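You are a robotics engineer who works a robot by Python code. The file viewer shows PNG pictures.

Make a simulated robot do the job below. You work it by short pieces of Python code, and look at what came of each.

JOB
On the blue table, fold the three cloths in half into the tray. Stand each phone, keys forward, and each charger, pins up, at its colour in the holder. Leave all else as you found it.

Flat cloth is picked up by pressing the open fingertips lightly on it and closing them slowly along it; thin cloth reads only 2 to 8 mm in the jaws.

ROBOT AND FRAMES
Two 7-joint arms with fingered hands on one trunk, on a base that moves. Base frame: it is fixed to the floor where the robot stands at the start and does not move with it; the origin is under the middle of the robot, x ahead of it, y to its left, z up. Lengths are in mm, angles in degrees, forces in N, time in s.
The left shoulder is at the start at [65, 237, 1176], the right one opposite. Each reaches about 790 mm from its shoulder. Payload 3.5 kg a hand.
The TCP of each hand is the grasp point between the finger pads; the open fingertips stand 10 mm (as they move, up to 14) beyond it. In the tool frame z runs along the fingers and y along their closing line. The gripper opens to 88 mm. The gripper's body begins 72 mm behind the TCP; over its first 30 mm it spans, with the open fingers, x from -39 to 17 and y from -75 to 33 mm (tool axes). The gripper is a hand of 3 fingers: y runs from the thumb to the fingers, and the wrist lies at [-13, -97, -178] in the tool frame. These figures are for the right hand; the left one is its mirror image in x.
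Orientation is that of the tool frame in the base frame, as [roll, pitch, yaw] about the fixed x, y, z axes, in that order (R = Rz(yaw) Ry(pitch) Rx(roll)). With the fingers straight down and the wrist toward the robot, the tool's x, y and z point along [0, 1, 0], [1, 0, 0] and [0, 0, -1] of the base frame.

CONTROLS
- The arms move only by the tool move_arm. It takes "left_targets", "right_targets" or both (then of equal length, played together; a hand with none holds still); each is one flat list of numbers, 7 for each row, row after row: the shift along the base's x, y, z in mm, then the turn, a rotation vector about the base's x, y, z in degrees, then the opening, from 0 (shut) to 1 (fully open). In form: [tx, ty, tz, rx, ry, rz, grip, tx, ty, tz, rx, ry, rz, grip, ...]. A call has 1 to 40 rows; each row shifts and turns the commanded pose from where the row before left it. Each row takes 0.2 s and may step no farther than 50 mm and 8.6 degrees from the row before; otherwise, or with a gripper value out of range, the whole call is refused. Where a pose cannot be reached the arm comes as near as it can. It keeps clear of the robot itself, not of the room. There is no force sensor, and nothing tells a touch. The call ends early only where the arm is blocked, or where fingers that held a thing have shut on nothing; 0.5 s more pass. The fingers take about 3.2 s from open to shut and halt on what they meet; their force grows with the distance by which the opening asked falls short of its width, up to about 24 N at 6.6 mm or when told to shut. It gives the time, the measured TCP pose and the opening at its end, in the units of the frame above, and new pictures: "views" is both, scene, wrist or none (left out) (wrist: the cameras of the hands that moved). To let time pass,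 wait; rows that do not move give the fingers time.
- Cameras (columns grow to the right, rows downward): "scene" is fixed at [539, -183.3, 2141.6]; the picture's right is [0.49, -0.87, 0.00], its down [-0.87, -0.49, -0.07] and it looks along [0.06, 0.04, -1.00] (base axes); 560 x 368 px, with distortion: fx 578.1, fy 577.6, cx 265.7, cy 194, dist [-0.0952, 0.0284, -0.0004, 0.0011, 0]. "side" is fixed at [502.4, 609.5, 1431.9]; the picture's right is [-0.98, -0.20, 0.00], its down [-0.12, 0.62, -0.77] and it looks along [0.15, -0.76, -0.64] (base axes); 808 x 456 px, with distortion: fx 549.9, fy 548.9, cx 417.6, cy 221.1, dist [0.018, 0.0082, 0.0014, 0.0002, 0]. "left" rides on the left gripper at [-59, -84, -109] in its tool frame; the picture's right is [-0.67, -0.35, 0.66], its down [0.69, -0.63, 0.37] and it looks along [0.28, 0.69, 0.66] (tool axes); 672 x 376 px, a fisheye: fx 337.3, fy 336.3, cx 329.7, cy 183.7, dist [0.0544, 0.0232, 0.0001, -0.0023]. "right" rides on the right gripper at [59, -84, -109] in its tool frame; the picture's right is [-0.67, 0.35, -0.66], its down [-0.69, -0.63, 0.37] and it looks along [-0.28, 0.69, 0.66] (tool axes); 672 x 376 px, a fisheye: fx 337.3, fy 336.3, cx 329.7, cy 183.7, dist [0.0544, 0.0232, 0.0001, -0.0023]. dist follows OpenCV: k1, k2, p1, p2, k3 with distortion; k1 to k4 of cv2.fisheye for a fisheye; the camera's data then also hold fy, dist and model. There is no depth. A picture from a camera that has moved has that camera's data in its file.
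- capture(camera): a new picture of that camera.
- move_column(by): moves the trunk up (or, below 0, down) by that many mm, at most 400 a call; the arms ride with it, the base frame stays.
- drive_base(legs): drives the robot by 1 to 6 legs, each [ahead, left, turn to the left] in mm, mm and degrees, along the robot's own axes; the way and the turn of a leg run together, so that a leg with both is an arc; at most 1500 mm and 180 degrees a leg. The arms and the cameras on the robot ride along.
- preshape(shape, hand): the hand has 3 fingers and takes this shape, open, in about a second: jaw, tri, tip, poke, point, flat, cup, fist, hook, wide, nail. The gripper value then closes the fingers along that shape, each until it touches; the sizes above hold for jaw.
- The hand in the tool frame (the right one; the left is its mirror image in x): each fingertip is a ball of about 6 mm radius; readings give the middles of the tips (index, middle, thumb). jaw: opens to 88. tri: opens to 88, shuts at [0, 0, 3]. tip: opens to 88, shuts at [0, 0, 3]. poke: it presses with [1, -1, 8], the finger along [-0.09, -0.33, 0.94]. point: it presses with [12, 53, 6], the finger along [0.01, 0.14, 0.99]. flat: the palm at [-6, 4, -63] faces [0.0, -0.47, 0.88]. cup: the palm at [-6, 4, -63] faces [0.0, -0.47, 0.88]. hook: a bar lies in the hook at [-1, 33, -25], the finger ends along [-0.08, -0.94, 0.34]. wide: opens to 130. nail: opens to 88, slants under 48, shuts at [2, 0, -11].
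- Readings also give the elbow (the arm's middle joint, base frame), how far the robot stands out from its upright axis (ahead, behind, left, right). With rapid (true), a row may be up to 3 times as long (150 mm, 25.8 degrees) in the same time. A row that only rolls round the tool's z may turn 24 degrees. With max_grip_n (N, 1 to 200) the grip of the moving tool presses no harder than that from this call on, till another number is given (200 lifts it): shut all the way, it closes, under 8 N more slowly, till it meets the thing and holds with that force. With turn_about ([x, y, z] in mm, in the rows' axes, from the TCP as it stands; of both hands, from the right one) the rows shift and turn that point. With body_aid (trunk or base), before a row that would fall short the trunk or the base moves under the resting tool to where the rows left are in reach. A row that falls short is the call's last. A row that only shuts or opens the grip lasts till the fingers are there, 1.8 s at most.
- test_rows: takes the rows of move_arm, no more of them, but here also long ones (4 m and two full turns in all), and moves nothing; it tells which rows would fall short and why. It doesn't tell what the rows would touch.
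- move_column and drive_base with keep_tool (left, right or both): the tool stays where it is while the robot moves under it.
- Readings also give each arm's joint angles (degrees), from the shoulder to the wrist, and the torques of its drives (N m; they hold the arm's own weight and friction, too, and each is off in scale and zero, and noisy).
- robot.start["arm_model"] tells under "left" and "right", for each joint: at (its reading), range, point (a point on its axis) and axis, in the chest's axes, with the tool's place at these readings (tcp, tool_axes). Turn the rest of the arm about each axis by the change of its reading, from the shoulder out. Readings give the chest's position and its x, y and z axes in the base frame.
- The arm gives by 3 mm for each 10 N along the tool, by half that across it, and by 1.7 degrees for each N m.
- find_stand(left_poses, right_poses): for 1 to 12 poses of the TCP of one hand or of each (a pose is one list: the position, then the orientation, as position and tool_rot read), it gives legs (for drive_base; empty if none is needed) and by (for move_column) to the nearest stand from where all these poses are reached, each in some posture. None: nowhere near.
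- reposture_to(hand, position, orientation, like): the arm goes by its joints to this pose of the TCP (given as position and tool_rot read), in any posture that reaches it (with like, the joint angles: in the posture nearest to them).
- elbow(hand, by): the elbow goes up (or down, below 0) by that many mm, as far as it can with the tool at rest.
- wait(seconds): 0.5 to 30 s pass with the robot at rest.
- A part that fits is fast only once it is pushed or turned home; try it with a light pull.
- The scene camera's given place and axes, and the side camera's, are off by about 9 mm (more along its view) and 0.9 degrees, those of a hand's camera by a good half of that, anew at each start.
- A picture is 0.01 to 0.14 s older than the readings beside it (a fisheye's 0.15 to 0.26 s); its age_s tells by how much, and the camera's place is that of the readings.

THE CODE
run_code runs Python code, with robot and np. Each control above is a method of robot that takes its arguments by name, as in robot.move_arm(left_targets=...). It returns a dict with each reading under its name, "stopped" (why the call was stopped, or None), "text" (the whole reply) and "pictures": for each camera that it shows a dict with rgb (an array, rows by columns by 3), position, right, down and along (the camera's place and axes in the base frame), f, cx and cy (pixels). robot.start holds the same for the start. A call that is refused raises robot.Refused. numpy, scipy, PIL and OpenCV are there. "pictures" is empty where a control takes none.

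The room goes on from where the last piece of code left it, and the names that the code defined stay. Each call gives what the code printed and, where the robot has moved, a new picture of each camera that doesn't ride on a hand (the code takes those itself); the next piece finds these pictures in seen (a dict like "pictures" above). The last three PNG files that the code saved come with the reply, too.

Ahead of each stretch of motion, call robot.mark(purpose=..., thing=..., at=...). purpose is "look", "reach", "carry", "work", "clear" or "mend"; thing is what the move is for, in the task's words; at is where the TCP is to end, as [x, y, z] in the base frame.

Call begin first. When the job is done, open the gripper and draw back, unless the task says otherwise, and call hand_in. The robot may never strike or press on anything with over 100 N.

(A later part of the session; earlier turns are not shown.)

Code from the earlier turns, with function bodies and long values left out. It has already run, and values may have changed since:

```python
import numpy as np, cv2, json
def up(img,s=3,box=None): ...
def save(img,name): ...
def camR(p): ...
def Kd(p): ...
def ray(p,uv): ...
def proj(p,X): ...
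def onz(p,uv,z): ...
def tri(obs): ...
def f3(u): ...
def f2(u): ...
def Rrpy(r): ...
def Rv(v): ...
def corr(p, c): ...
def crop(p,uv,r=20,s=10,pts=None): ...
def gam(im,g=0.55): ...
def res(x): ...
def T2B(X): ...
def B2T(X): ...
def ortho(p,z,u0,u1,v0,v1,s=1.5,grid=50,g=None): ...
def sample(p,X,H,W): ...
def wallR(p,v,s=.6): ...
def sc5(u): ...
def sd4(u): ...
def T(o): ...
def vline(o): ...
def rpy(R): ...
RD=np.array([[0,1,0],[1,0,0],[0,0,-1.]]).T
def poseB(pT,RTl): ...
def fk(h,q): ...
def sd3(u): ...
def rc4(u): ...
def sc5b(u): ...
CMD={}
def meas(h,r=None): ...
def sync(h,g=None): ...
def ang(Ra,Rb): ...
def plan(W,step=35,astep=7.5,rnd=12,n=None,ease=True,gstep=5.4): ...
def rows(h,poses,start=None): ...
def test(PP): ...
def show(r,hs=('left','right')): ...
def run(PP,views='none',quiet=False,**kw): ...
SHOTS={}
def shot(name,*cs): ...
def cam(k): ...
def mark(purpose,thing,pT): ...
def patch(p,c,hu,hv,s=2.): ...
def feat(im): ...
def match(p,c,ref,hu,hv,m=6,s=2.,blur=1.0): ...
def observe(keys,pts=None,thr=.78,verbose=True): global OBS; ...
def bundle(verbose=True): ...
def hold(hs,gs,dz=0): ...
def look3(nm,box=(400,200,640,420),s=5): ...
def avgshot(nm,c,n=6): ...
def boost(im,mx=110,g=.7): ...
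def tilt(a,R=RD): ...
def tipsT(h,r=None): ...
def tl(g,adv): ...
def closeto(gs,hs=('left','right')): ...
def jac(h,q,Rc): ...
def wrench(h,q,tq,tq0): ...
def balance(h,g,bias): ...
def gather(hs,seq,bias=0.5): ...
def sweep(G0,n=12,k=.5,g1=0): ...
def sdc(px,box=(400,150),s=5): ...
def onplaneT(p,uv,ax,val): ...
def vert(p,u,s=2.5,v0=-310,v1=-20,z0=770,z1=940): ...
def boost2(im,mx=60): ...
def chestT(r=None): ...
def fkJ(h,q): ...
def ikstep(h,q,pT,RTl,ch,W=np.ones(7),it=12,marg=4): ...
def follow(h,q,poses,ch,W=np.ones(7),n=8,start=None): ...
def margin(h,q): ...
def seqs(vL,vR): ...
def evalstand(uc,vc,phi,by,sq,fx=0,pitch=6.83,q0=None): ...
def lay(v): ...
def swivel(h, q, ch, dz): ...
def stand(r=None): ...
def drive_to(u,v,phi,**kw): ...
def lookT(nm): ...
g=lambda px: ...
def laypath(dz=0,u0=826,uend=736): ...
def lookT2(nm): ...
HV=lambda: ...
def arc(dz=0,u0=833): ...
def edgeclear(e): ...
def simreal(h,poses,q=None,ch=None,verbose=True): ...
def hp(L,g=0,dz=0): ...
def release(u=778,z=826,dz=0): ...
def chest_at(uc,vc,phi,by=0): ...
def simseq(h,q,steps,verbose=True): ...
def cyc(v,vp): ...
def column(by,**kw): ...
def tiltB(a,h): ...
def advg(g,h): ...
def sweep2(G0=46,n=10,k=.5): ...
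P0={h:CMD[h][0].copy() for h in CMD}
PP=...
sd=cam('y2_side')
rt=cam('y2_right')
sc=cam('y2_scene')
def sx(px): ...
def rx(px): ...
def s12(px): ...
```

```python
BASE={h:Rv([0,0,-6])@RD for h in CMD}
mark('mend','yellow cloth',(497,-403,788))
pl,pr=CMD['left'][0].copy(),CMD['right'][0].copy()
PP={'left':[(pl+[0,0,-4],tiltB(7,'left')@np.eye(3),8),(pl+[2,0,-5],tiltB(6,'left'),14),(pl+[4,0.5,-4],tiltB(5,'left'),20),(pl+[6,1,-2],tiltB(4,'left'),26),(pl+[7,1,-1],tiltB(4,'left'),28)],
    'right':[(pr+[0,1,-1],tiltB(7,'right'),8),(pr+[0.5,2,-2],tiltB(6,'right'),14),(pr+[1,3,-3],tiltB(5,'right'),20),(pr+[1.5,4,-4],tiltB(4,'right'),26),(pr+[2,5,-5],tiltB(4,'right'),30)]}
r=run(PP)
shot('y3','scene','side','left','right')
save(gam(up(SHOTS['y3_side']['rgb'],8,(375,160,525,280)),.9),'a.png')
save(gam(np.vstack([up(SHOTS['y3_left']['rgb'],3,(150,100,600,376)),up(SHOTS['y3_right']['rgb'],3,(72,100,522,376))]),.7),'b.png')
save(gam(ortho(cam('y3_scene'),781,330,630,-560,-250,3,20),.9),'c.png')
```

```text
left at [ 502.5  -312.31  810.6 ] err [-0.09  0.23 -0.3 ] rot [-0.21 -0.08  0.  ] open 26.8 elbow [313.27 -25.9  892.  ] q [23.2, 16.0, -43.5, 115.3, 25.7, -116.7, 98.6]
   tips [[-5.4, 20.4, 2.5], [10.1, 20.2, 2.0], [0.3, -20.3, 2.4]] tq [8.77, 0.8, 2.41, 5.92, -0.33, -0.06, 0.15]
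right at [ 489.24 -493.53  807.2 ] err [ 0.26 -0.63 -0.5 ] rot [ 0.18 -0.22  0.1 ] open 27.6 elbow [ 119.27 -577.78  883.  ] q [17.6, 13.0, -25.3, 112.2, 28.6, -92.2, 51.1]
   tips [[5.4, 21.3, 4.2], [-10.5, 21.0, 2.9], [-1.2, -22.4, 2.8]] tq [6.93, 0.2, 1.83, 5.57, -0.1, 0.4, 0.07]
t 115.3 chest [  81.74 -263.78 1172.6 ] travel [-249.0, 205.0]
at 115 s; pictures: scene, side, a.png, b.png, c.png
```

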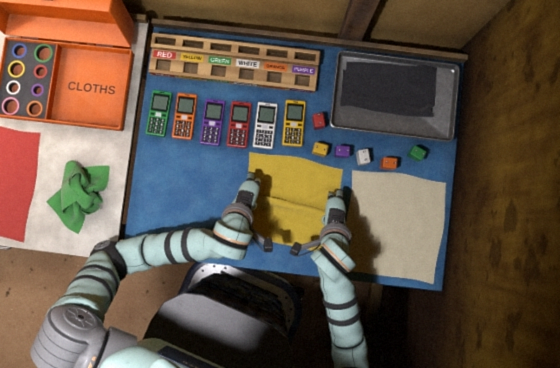

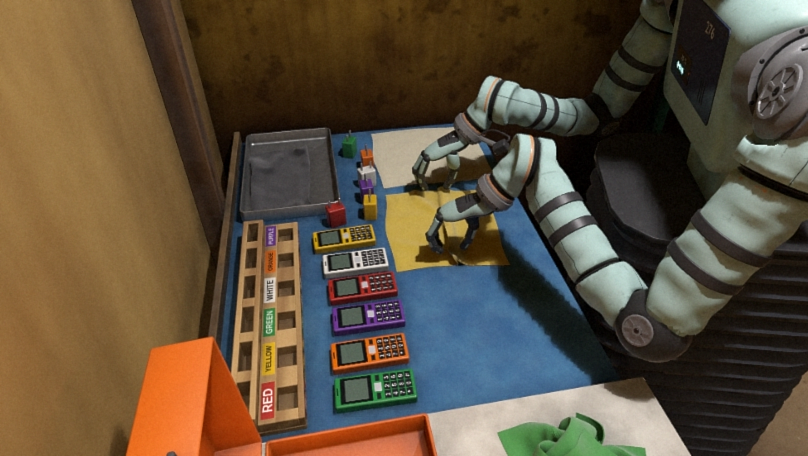

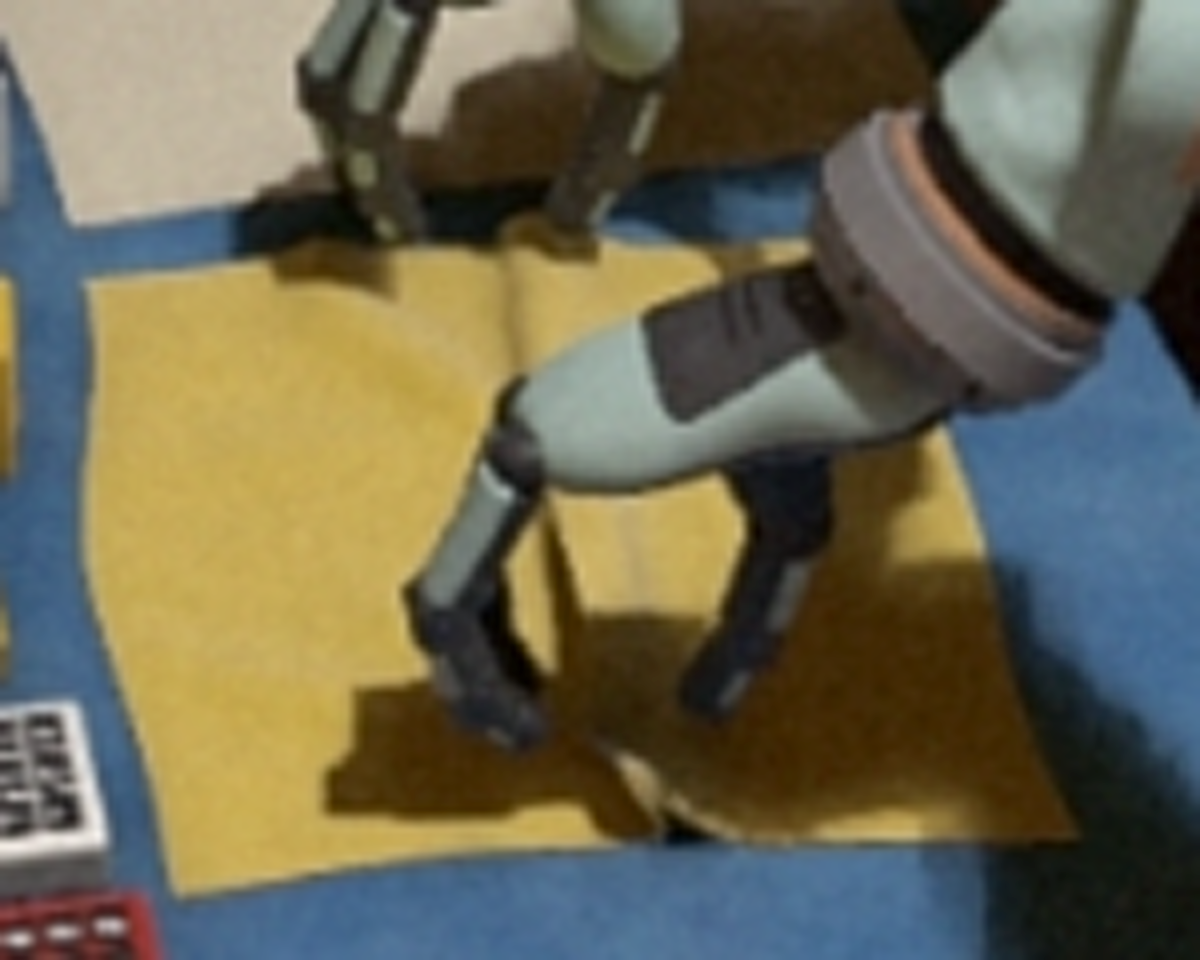

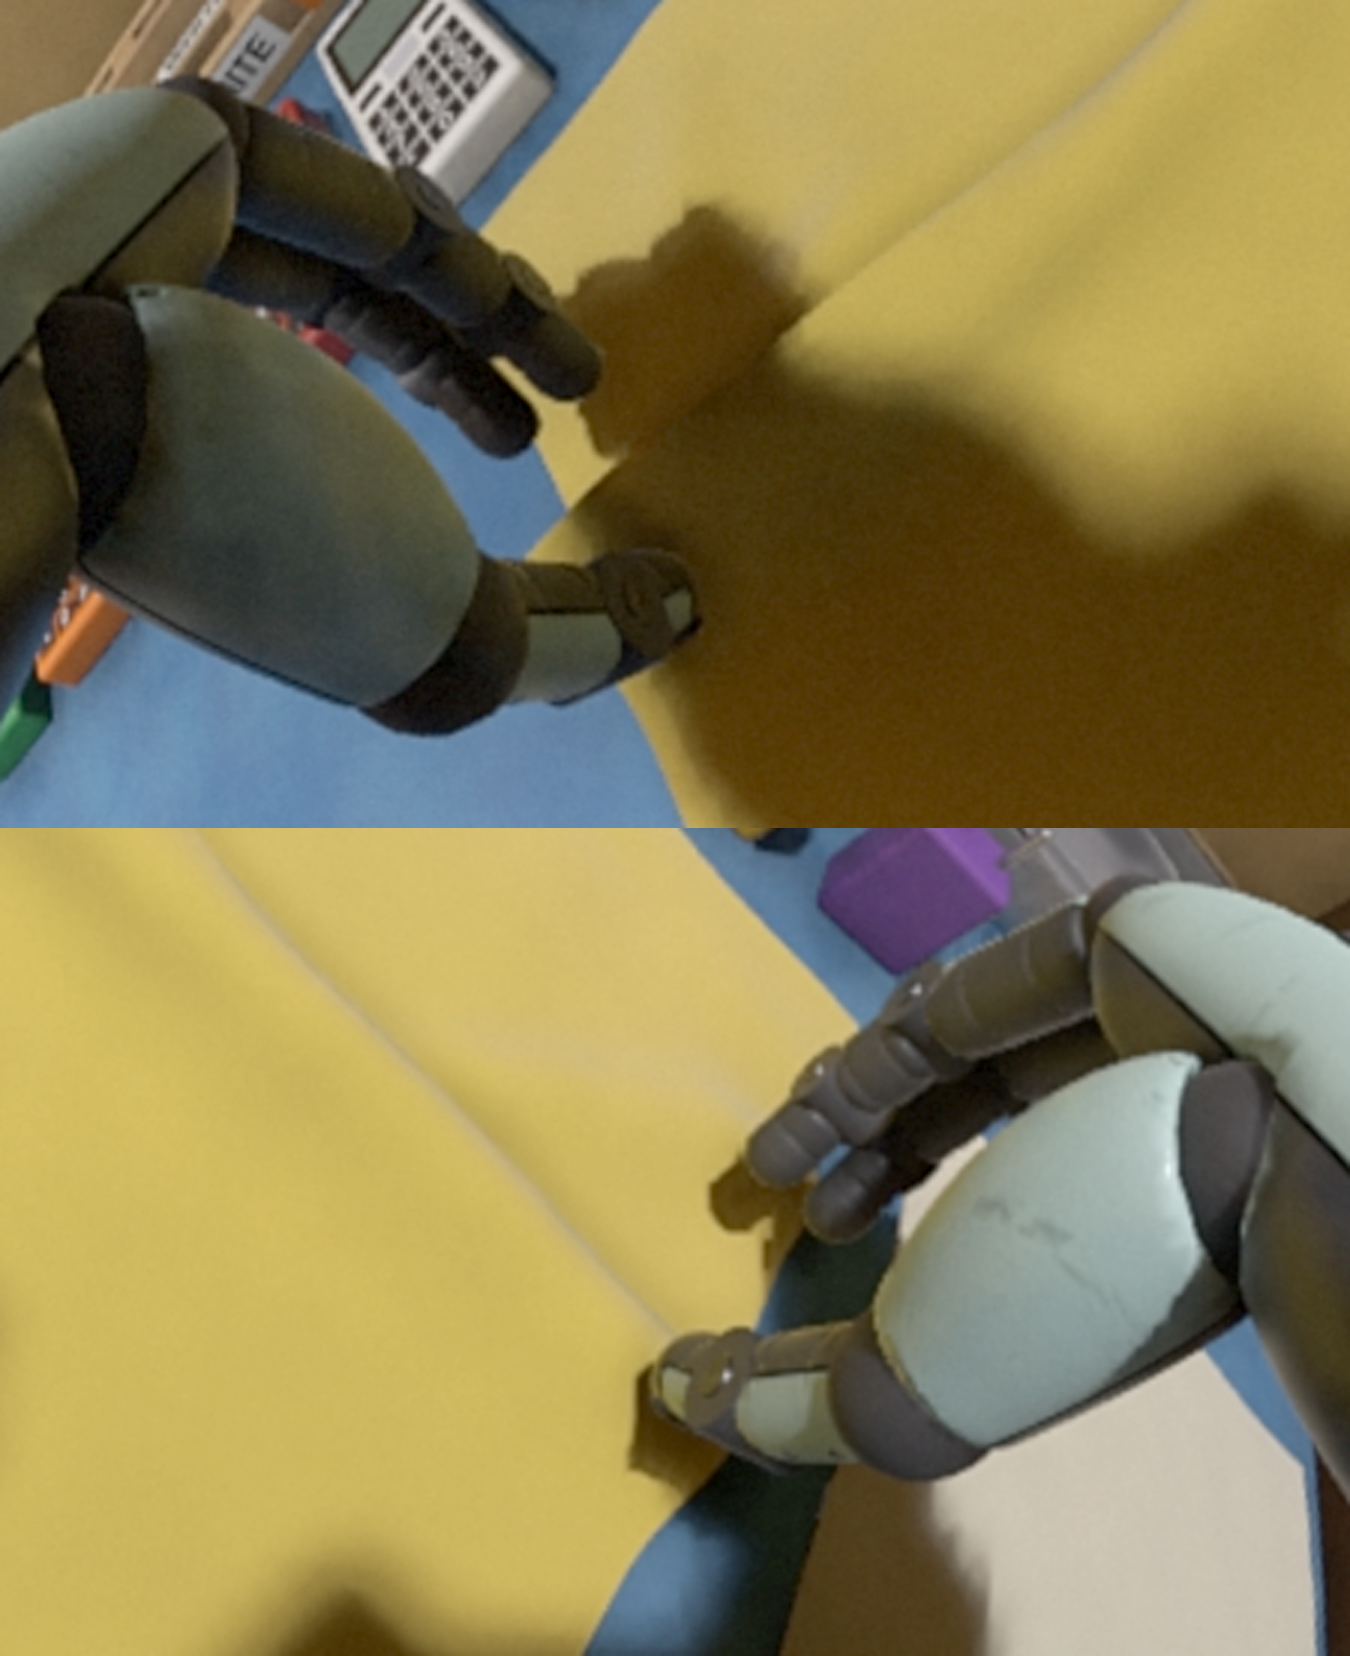

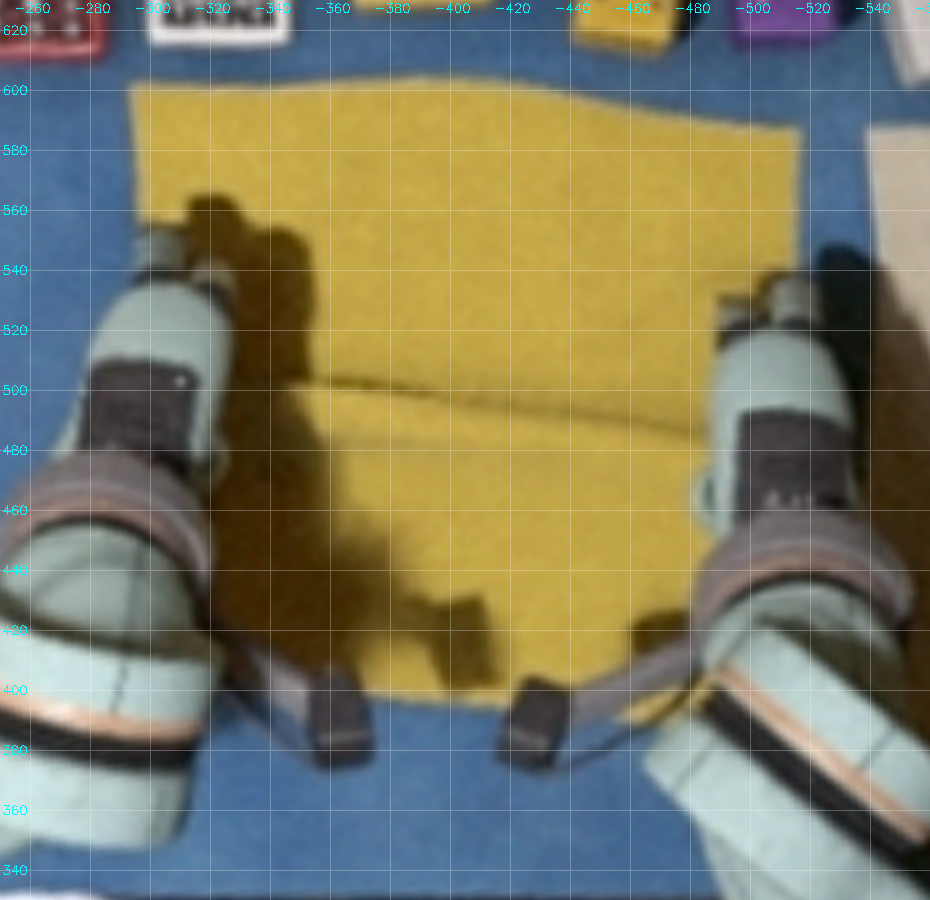

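```python
CEN={'left':np.array([505,-311.5,787.8]),'right':np.array([489,-493,787.8])}
G0={'left':28,'right':30}
PP={}
for h in CEN:
    L=[(CEN[h]+[0,0,dz],tiltB(a,h),G0[h]) for dz,a in ((12,3),(5,2.3),(1,2),(0,2))]
    for i,g in enumerate(list(np.linspace(G0[h],0,8)[1:])+[0]):
        L.append((CEN[h]+[-0.1*(G0[h]-g),0,.03*(i%2)],tiltB(np.interp(g,[6,28],[4.5,2]),h),g))
    PP[h]=L
r=run(PP)
def lookY(nm,box=(375,160,525,280),s=8):
    shot(nm,'scene','side','left','right')
    save(gam(up(SHOTS[nm+'_side']['rgb'],s,box),.8),'a.png')
    save(gam(np.vstack([up(SHOTS[nm+'_left']['rgb'],3,(150,100,600,376)),up(SHOTS[nm+'_right']['rgb'],3,(72,100,522,376))]),.55),'b.png')
    save(gam(ortho(cam(nm+'_scene'),781,330,630,-560,-250,3,20),.9),'c.png')
lookY('y4')
```

```text
left at [ 502.14 -311.62  790.  ] err [-0.06 -0.12  2.17] rot [-0.11 -0.09 -0.1 ] open 6.0 elbow [315.44 -18.13 895.  ] q [23.2, 17.9, -46.1, 112.4, 22.9, -111.5, 99.6]
   tips [[-5.2, 7.0, 2.8], [9.5, 6.6, 2.2], [0.1, -2.9, 0.8]] tq [6.15, 1.44, 0.98, 3.5, 0.31, -0.03, 0.07]
right at [ 486.34 -493.73  789.4 ] err [ 0.34 -0.73  1.57] rot [ 0.19 -0.12  0.3 ] open 0.6 elbow [ 110.5  -580.62  883.  ] q [16.3, 14.0, -26.6, 110.1, 26.0, -86.9, 50.2]
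   tips [[5.4, 3.7, 2.1], [-9.4, 4.5, 1.9], [-2.0, -0.3, 0.3]] tq [4.15, 0.47, 0.85, 2.44, 0.35, -0.24, 0.03]
t 118.6 chest [  80.05 -263.4  1173.4 ] travel [-249.0, 205.0]
at 119 s; pictures: scene, side, a.png, b.png, c.png
```

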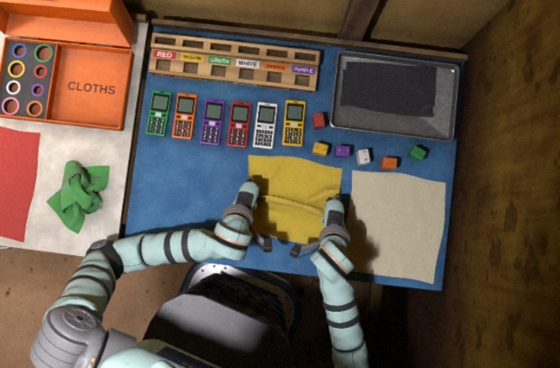

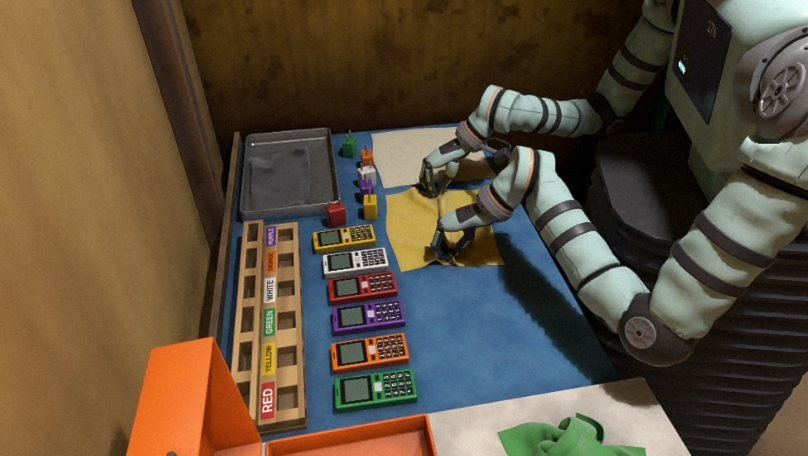

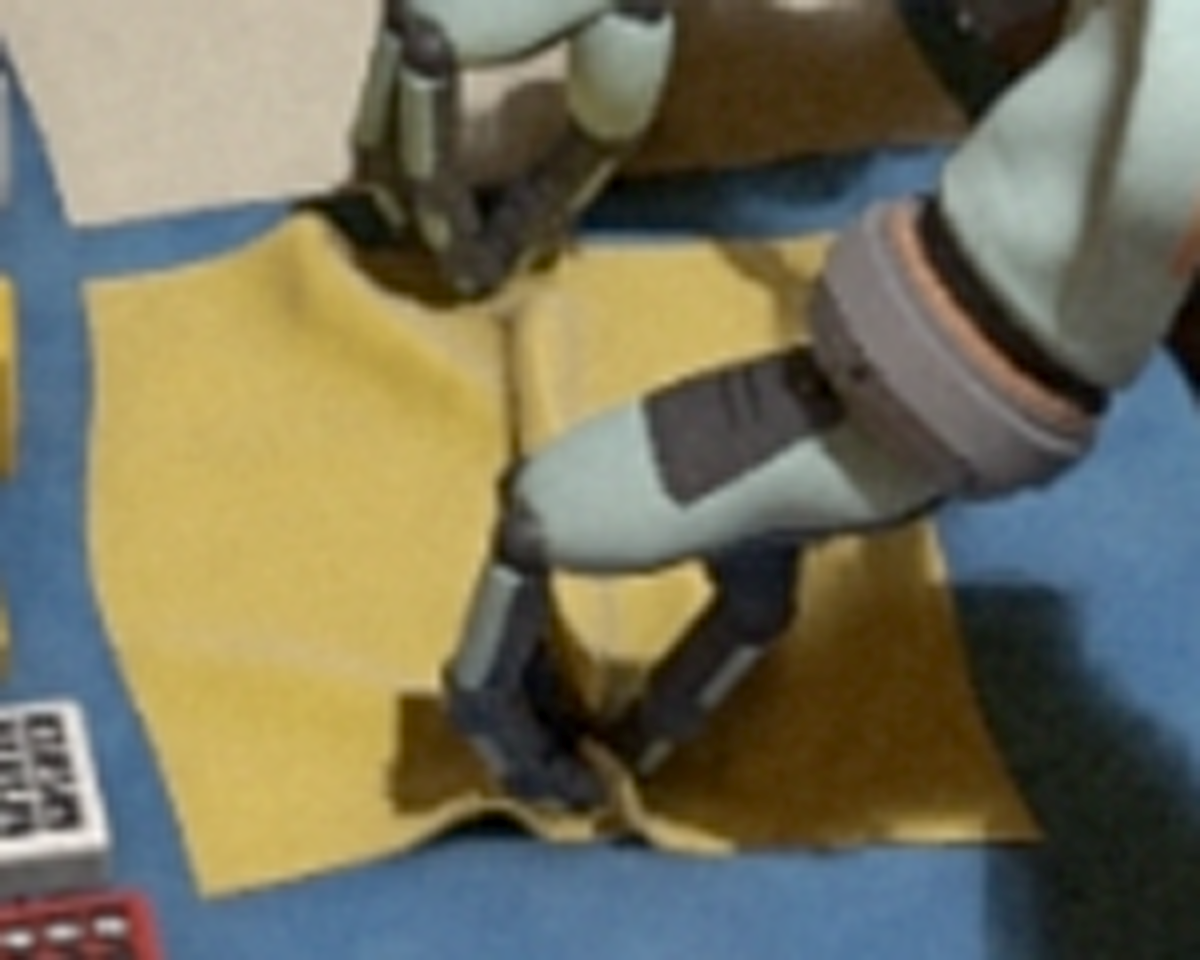

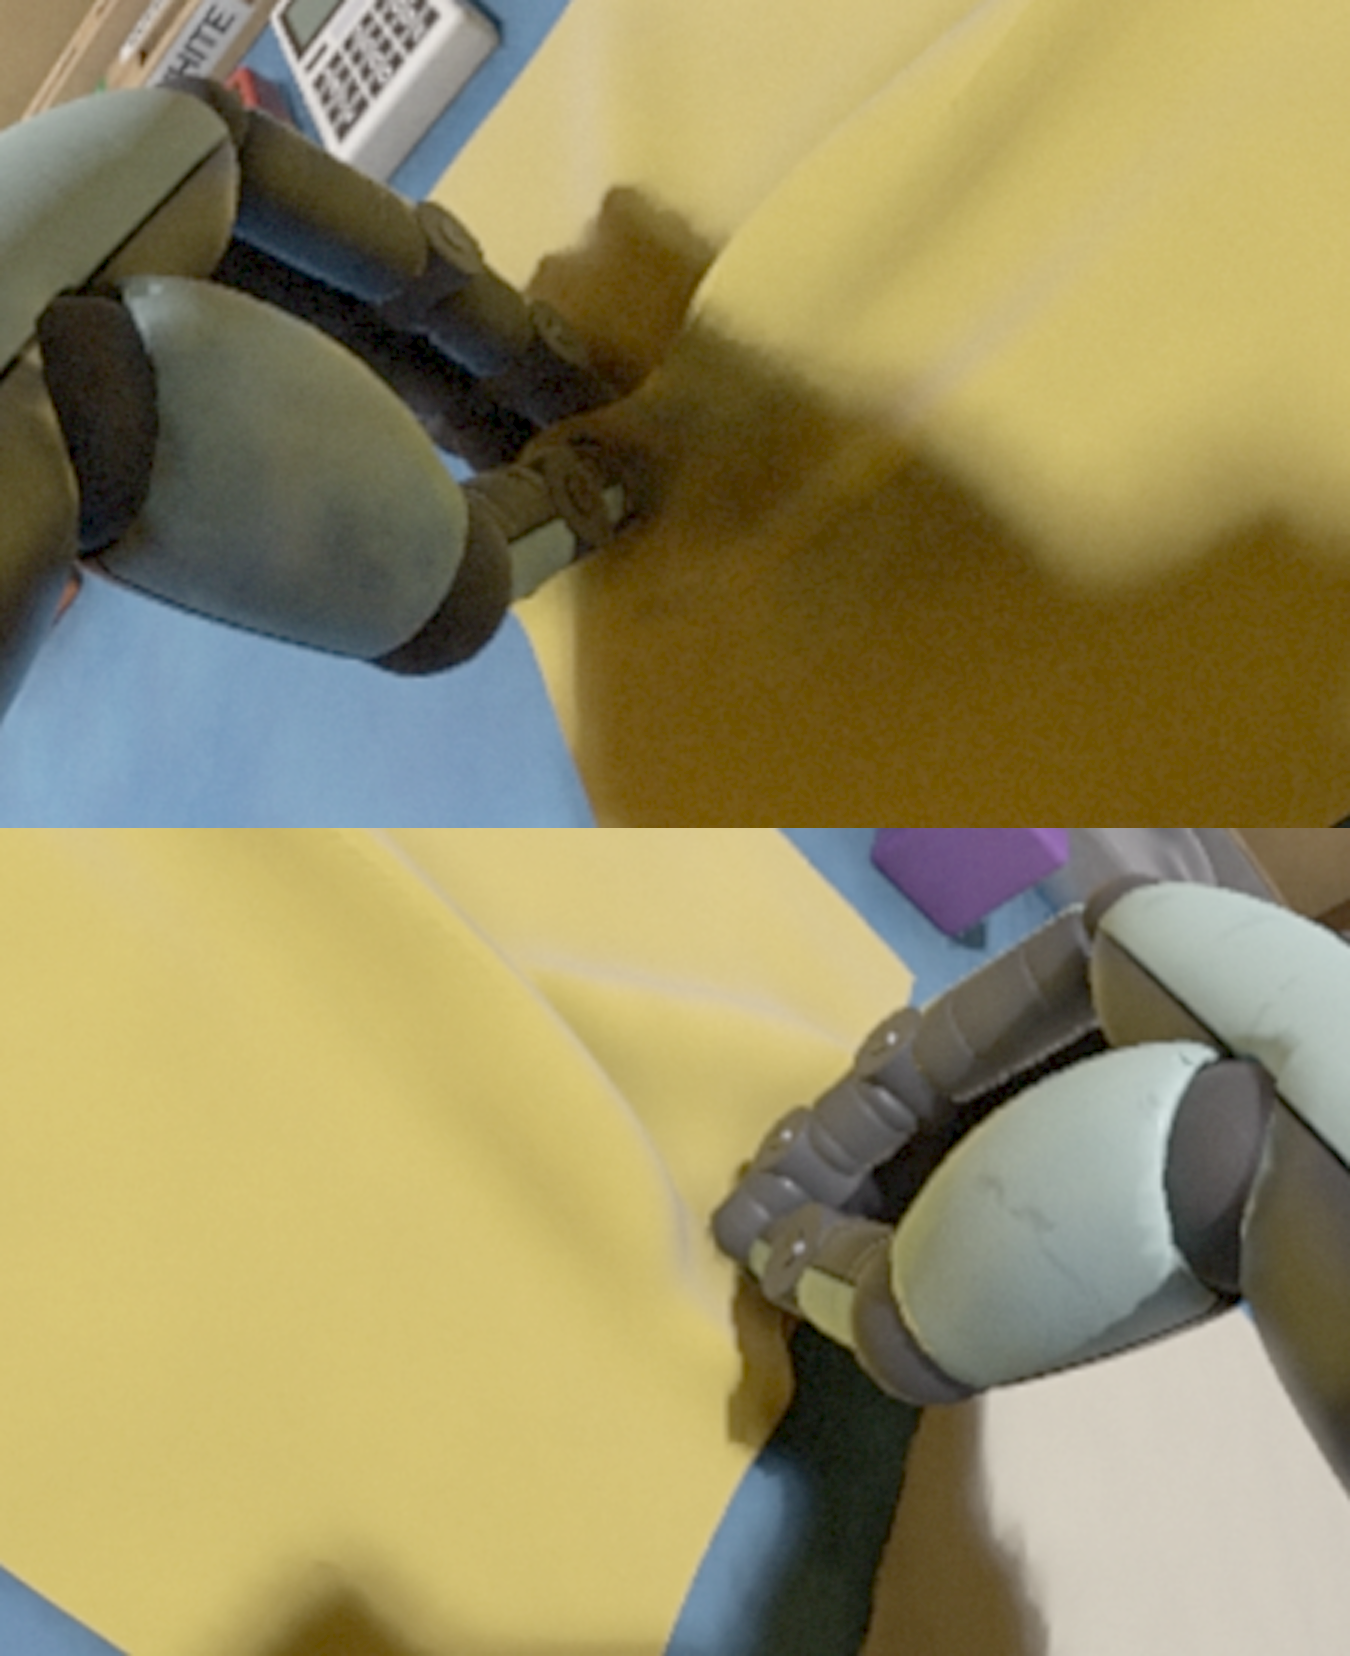

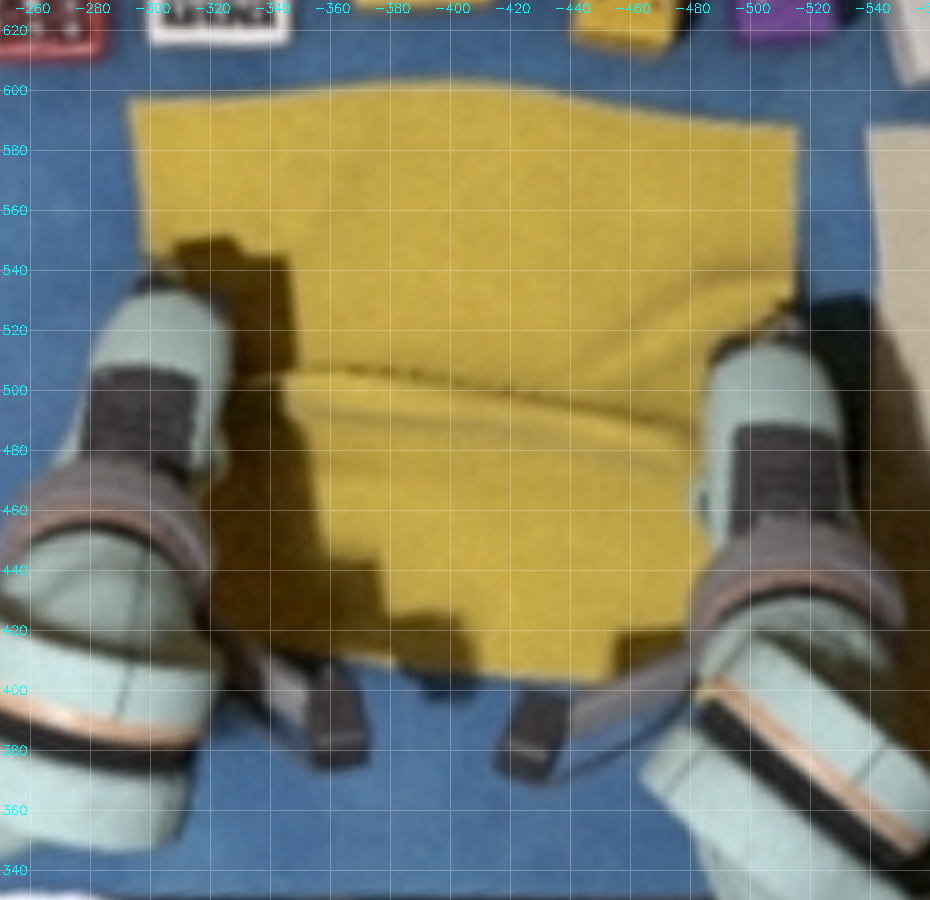

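```python
pl,pr=CMD['left'][0].copy(),CMD['right'][0].copy()
PP={'left':[(pl+[du,0,dz],tiltB(5,'left'),0) for du,dz in [(0,3),(0,8),(0,14),(0,21),(0,28),(0,33)]],
    'right':[(pr+d,tiltB(a,'right'),g) for d,a,g in [((0,0,6),4.5,6),((0,1,13),4,12),((0,4,20),3,18),((0,7,25),2,24),((0,10,28),2,30),((0,11,29),2,34)]]}
r=run(PP)
lookY('y5')
```

```text
left at [ 501.93 -311.86  820.6 ] err [-0.27 -0.36 -0.23] rot [-0.  -0.  -0.1] open 4.8 elbow [310.81 -29.2  891.  ] q [22.9, 15.3, -42.8, 116.8, 25.3, -118.3, 98.0]
   tips [[-4.4, 6.5, 3.0], [9.4, 6.0, 2.0], [1.0, -1.7, 0.8]] tq [8.74, 0.65, 1.73, 5.72, -0.4, 0.01, 0.14]
right at [ 486.04 -483.3   816.2 ] err [ 0.04 -1.3  -0.63] rot [-0.08  0.21 -0.  ] open 31.6 elbow [ 130.12 -572.57  885.  ] q [19.4, 11.8, -26.0, 113.0, 31.4, -98.9, 54.6]
   tips [[5.1, 22.4, 3.0], [-9.1, 22.8, 2.7], [0.7, -24.5, 3.2]] tq [7.72, -0.39, 1.49, 5.17, -0.11, 0.38, 0.08]
t 120.6 chest [  81.61 -263.83 1172.9 ] travel [-249.0, 205.0]
at 121 s; pictures: scene, side, a.png, b.png, c.png
```

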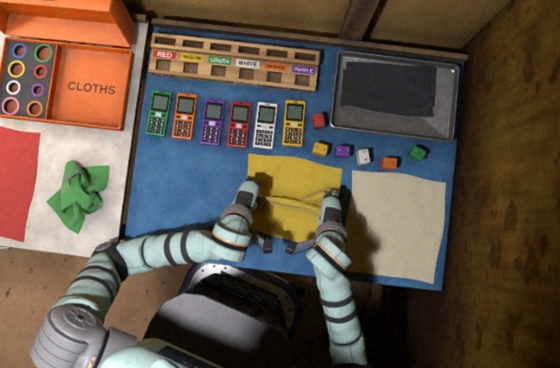

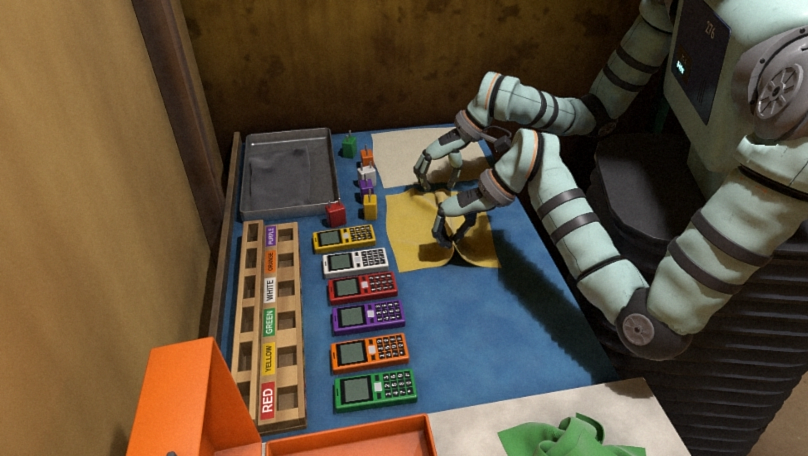

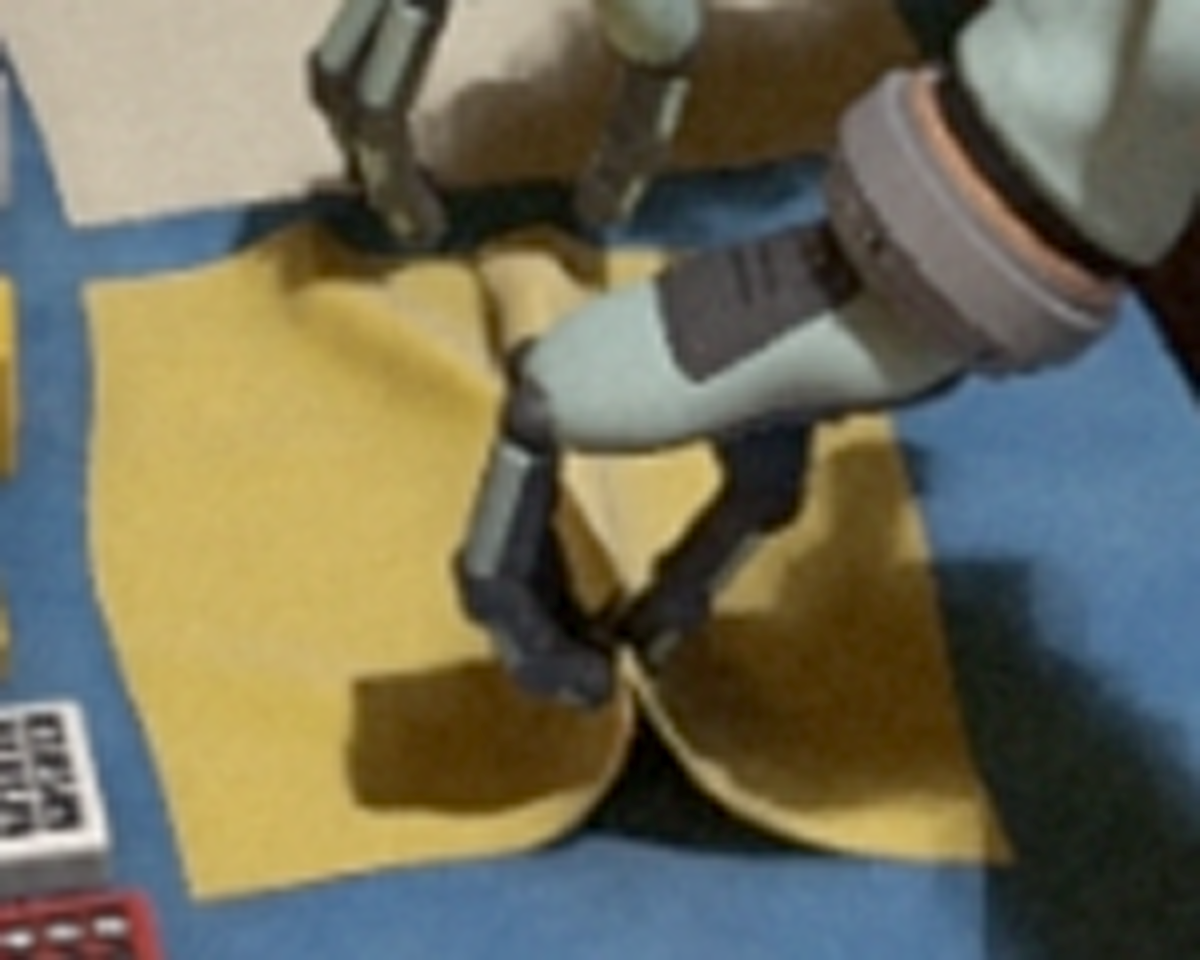

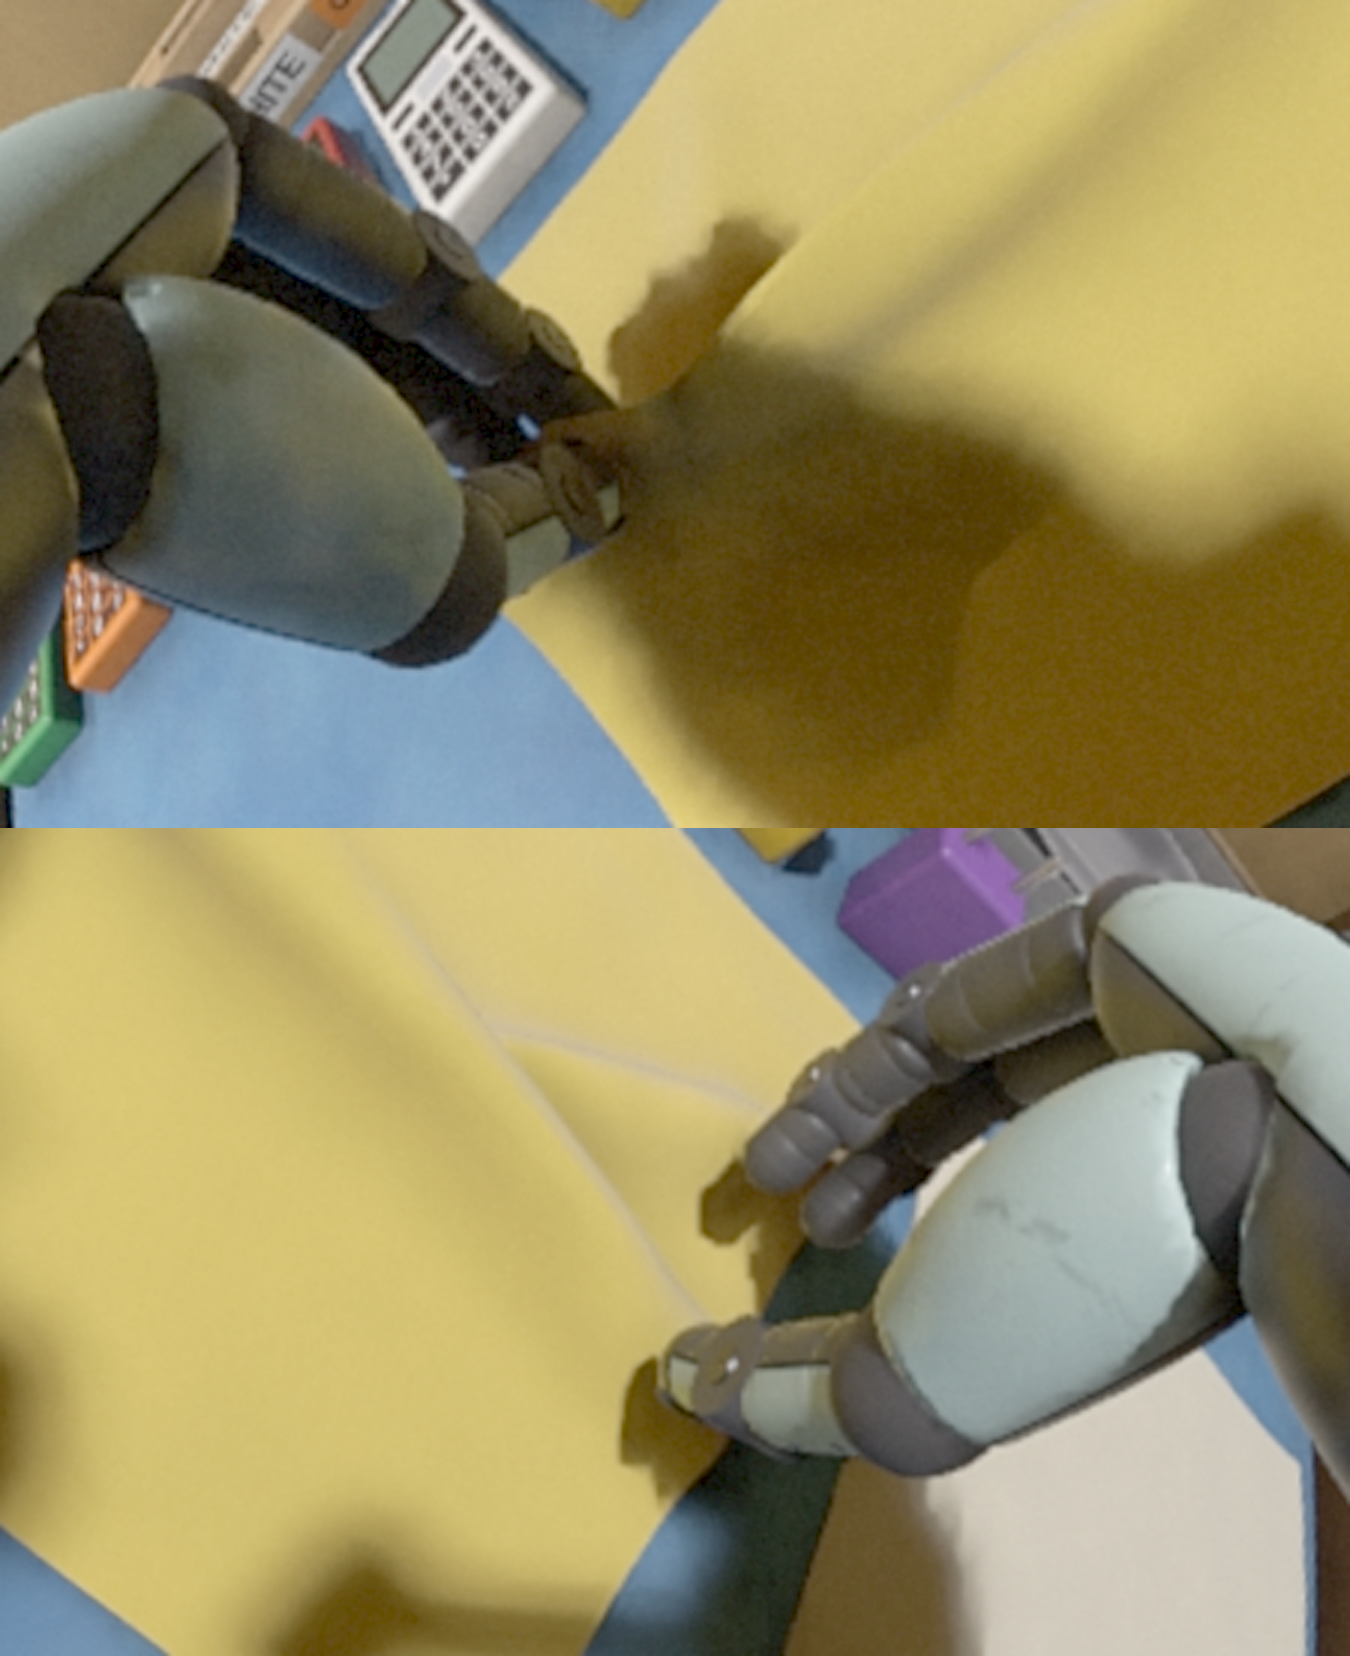

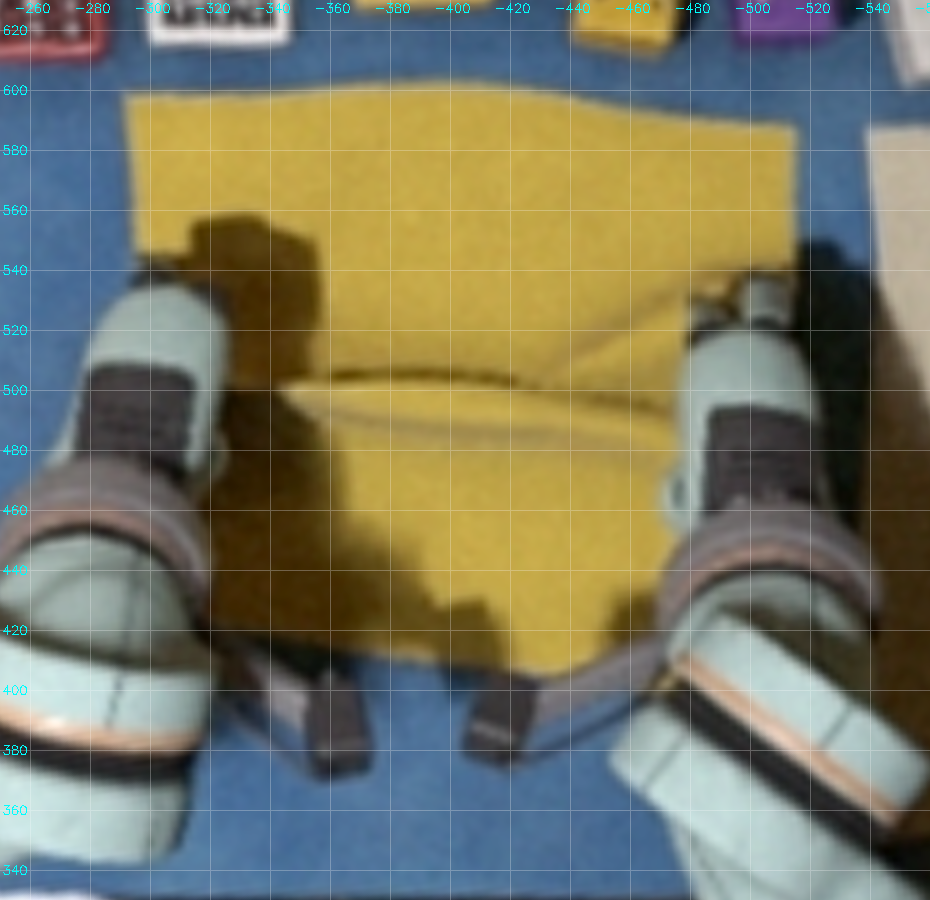

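```python
rt=cam('y5_right');sd=cam('y5_side');sc=cam('y5_scene')
def r3(px): return sdc((px[0],px[1]-828),(72,100),3)
for px in [(705,1320),(640,1245),(570,1130),(500,1035),(420,940),(345,850)]:
    print(px,[onplaneT(rt,r3(px),0,u) for u in (484,488,492,498)])
def s8(px): return sdc(px,(375,160),8)
for px in [(478,258),(490,235),(540,228),(590,245),(492,300),(503,350),(555,470),(590,540),(625,605)]:
    print(px,[onplaneT(sd,s8(px),2,z) for z in (785,792,800,815)])
save(gam(up(SHOTS['y5_right']['rgb'],6,(150,130,380,340)),1.6),'a.png')
save(gam(up(SHOTS['y5_left']['rgb'],4,(372,0,672,250)),1.8),'b.png')
```

```text
(705, 1320) [array([ 484.  , -488.62,  795.89]), array([ 488.  , -492.3 ,  789.56]), array([ 492.  , -495.98,  783.23]), array([ 498.  , -501.5 ,  773.73])]
(640, 1245) [array([ 484.  , -469.62,  802.43]), array([ 488.  , -472.35,  796.43]), array([ 492.  , -475.08,  790.42]), array([ 498.  , -479.19,  781.41])]
(570, 1130) [array([ 484.  , -447.6 ,  814.65]), array([ 488.  , -449.24,  809.26]), array([ 492.  , -450.87,  803.86]), array([ 498.  , -453.33,  795.77])]
(500, 1035) [array([ 484.  , -431.34,  821.23]), array([ 488.  , -432.17,  816.16]), array([ 492.  , -433.  ,  811.09]), array([ 498.  , -434.24,  803.48])]
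(420, 940) [array([ 484.  , -415.85,  825.63]), array([ 488.  , -415.91,  820.78]), array([ 492.  , -415.97,  815.93]), array([ 498.  , -416.05,  808.65])]
(345, 850) [array([ 484.  , -402.17,  829.38]), array([ 488.  , -401.55,  824.72]), array([ 492.  , -400.92,  820.06]), array([ 498.  , -399.98,  813.06])]
(478, 258) [array([ 490.2 , -502.39,  785.  ]), array([ 492.46, -492.95,  792.  ]), array([ 495.04, -482.16,  800.  ]), array([ 499.89, -461.93,  815.  ])]
(490, 235) [array([ 485.08, -511.47,  785.  ]), array([ 487.4 , -501.93,  792.  ]), array([ 490.05, -491.03,  800.  ]), array([ 495.01, -470.58,  815.  ])]
(540, 228) [array([ 472.04, -512.02,  785.  ]), array([ 474.5 , -502.48,  792.  ]), array([ 477.31, -491.57,  800.  ]), array([ 482.58, -471.11,  815.  ])]
(590, 245) [array([ 461.42, -502.46,  785.  ]), array([ 463.99, -493.02,  792.  ]), array([ 466.93, -482.23,  800.  ]), array([ 472.44, -462.  ,  815.  ])]
(492, 300) [array([ 490.67, -484.43,  785.  ]), array([ 492.92, -475.19,  792.  ]), array([ 495.5 , -464.62,  800.  ]), array([ 500.33, -444.81,  815.  ])]
(503, 350) [array([ 492.56, -463.91,  785.  ]), array([ 494.8 , -454.88,  792.  ]), array([ 497.35, -444.57,  800.  ]), array([ 502.14, -425.24,  815.  ])]
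(555, 470) [array([ 490.99, -415.87,  785.  ]), array([ 493.24, -407.37,  792.  ]), array([ 495.81, -397.66,  800.  ]), array([ 500.64, -379.44,  815.  ])]
(590, 540) [array([ 489.06, -389.13,  785.  ]), array([ 491.34, -380.93,  792.  ]), array([ 493.93, -371.54,  800.  ]), array([ 498.8 , -353.95,  815.  ])]
(625, 605) [array([ 486.79, -365.12,  785.  ]), array([ 489.09, -357.17,  792.  ]), array([ 491.71, -348.09,  800.  ]), array([ 496.64, -331.06,  815.  ])]
at 121 s; pictures: a.png, b.png
```

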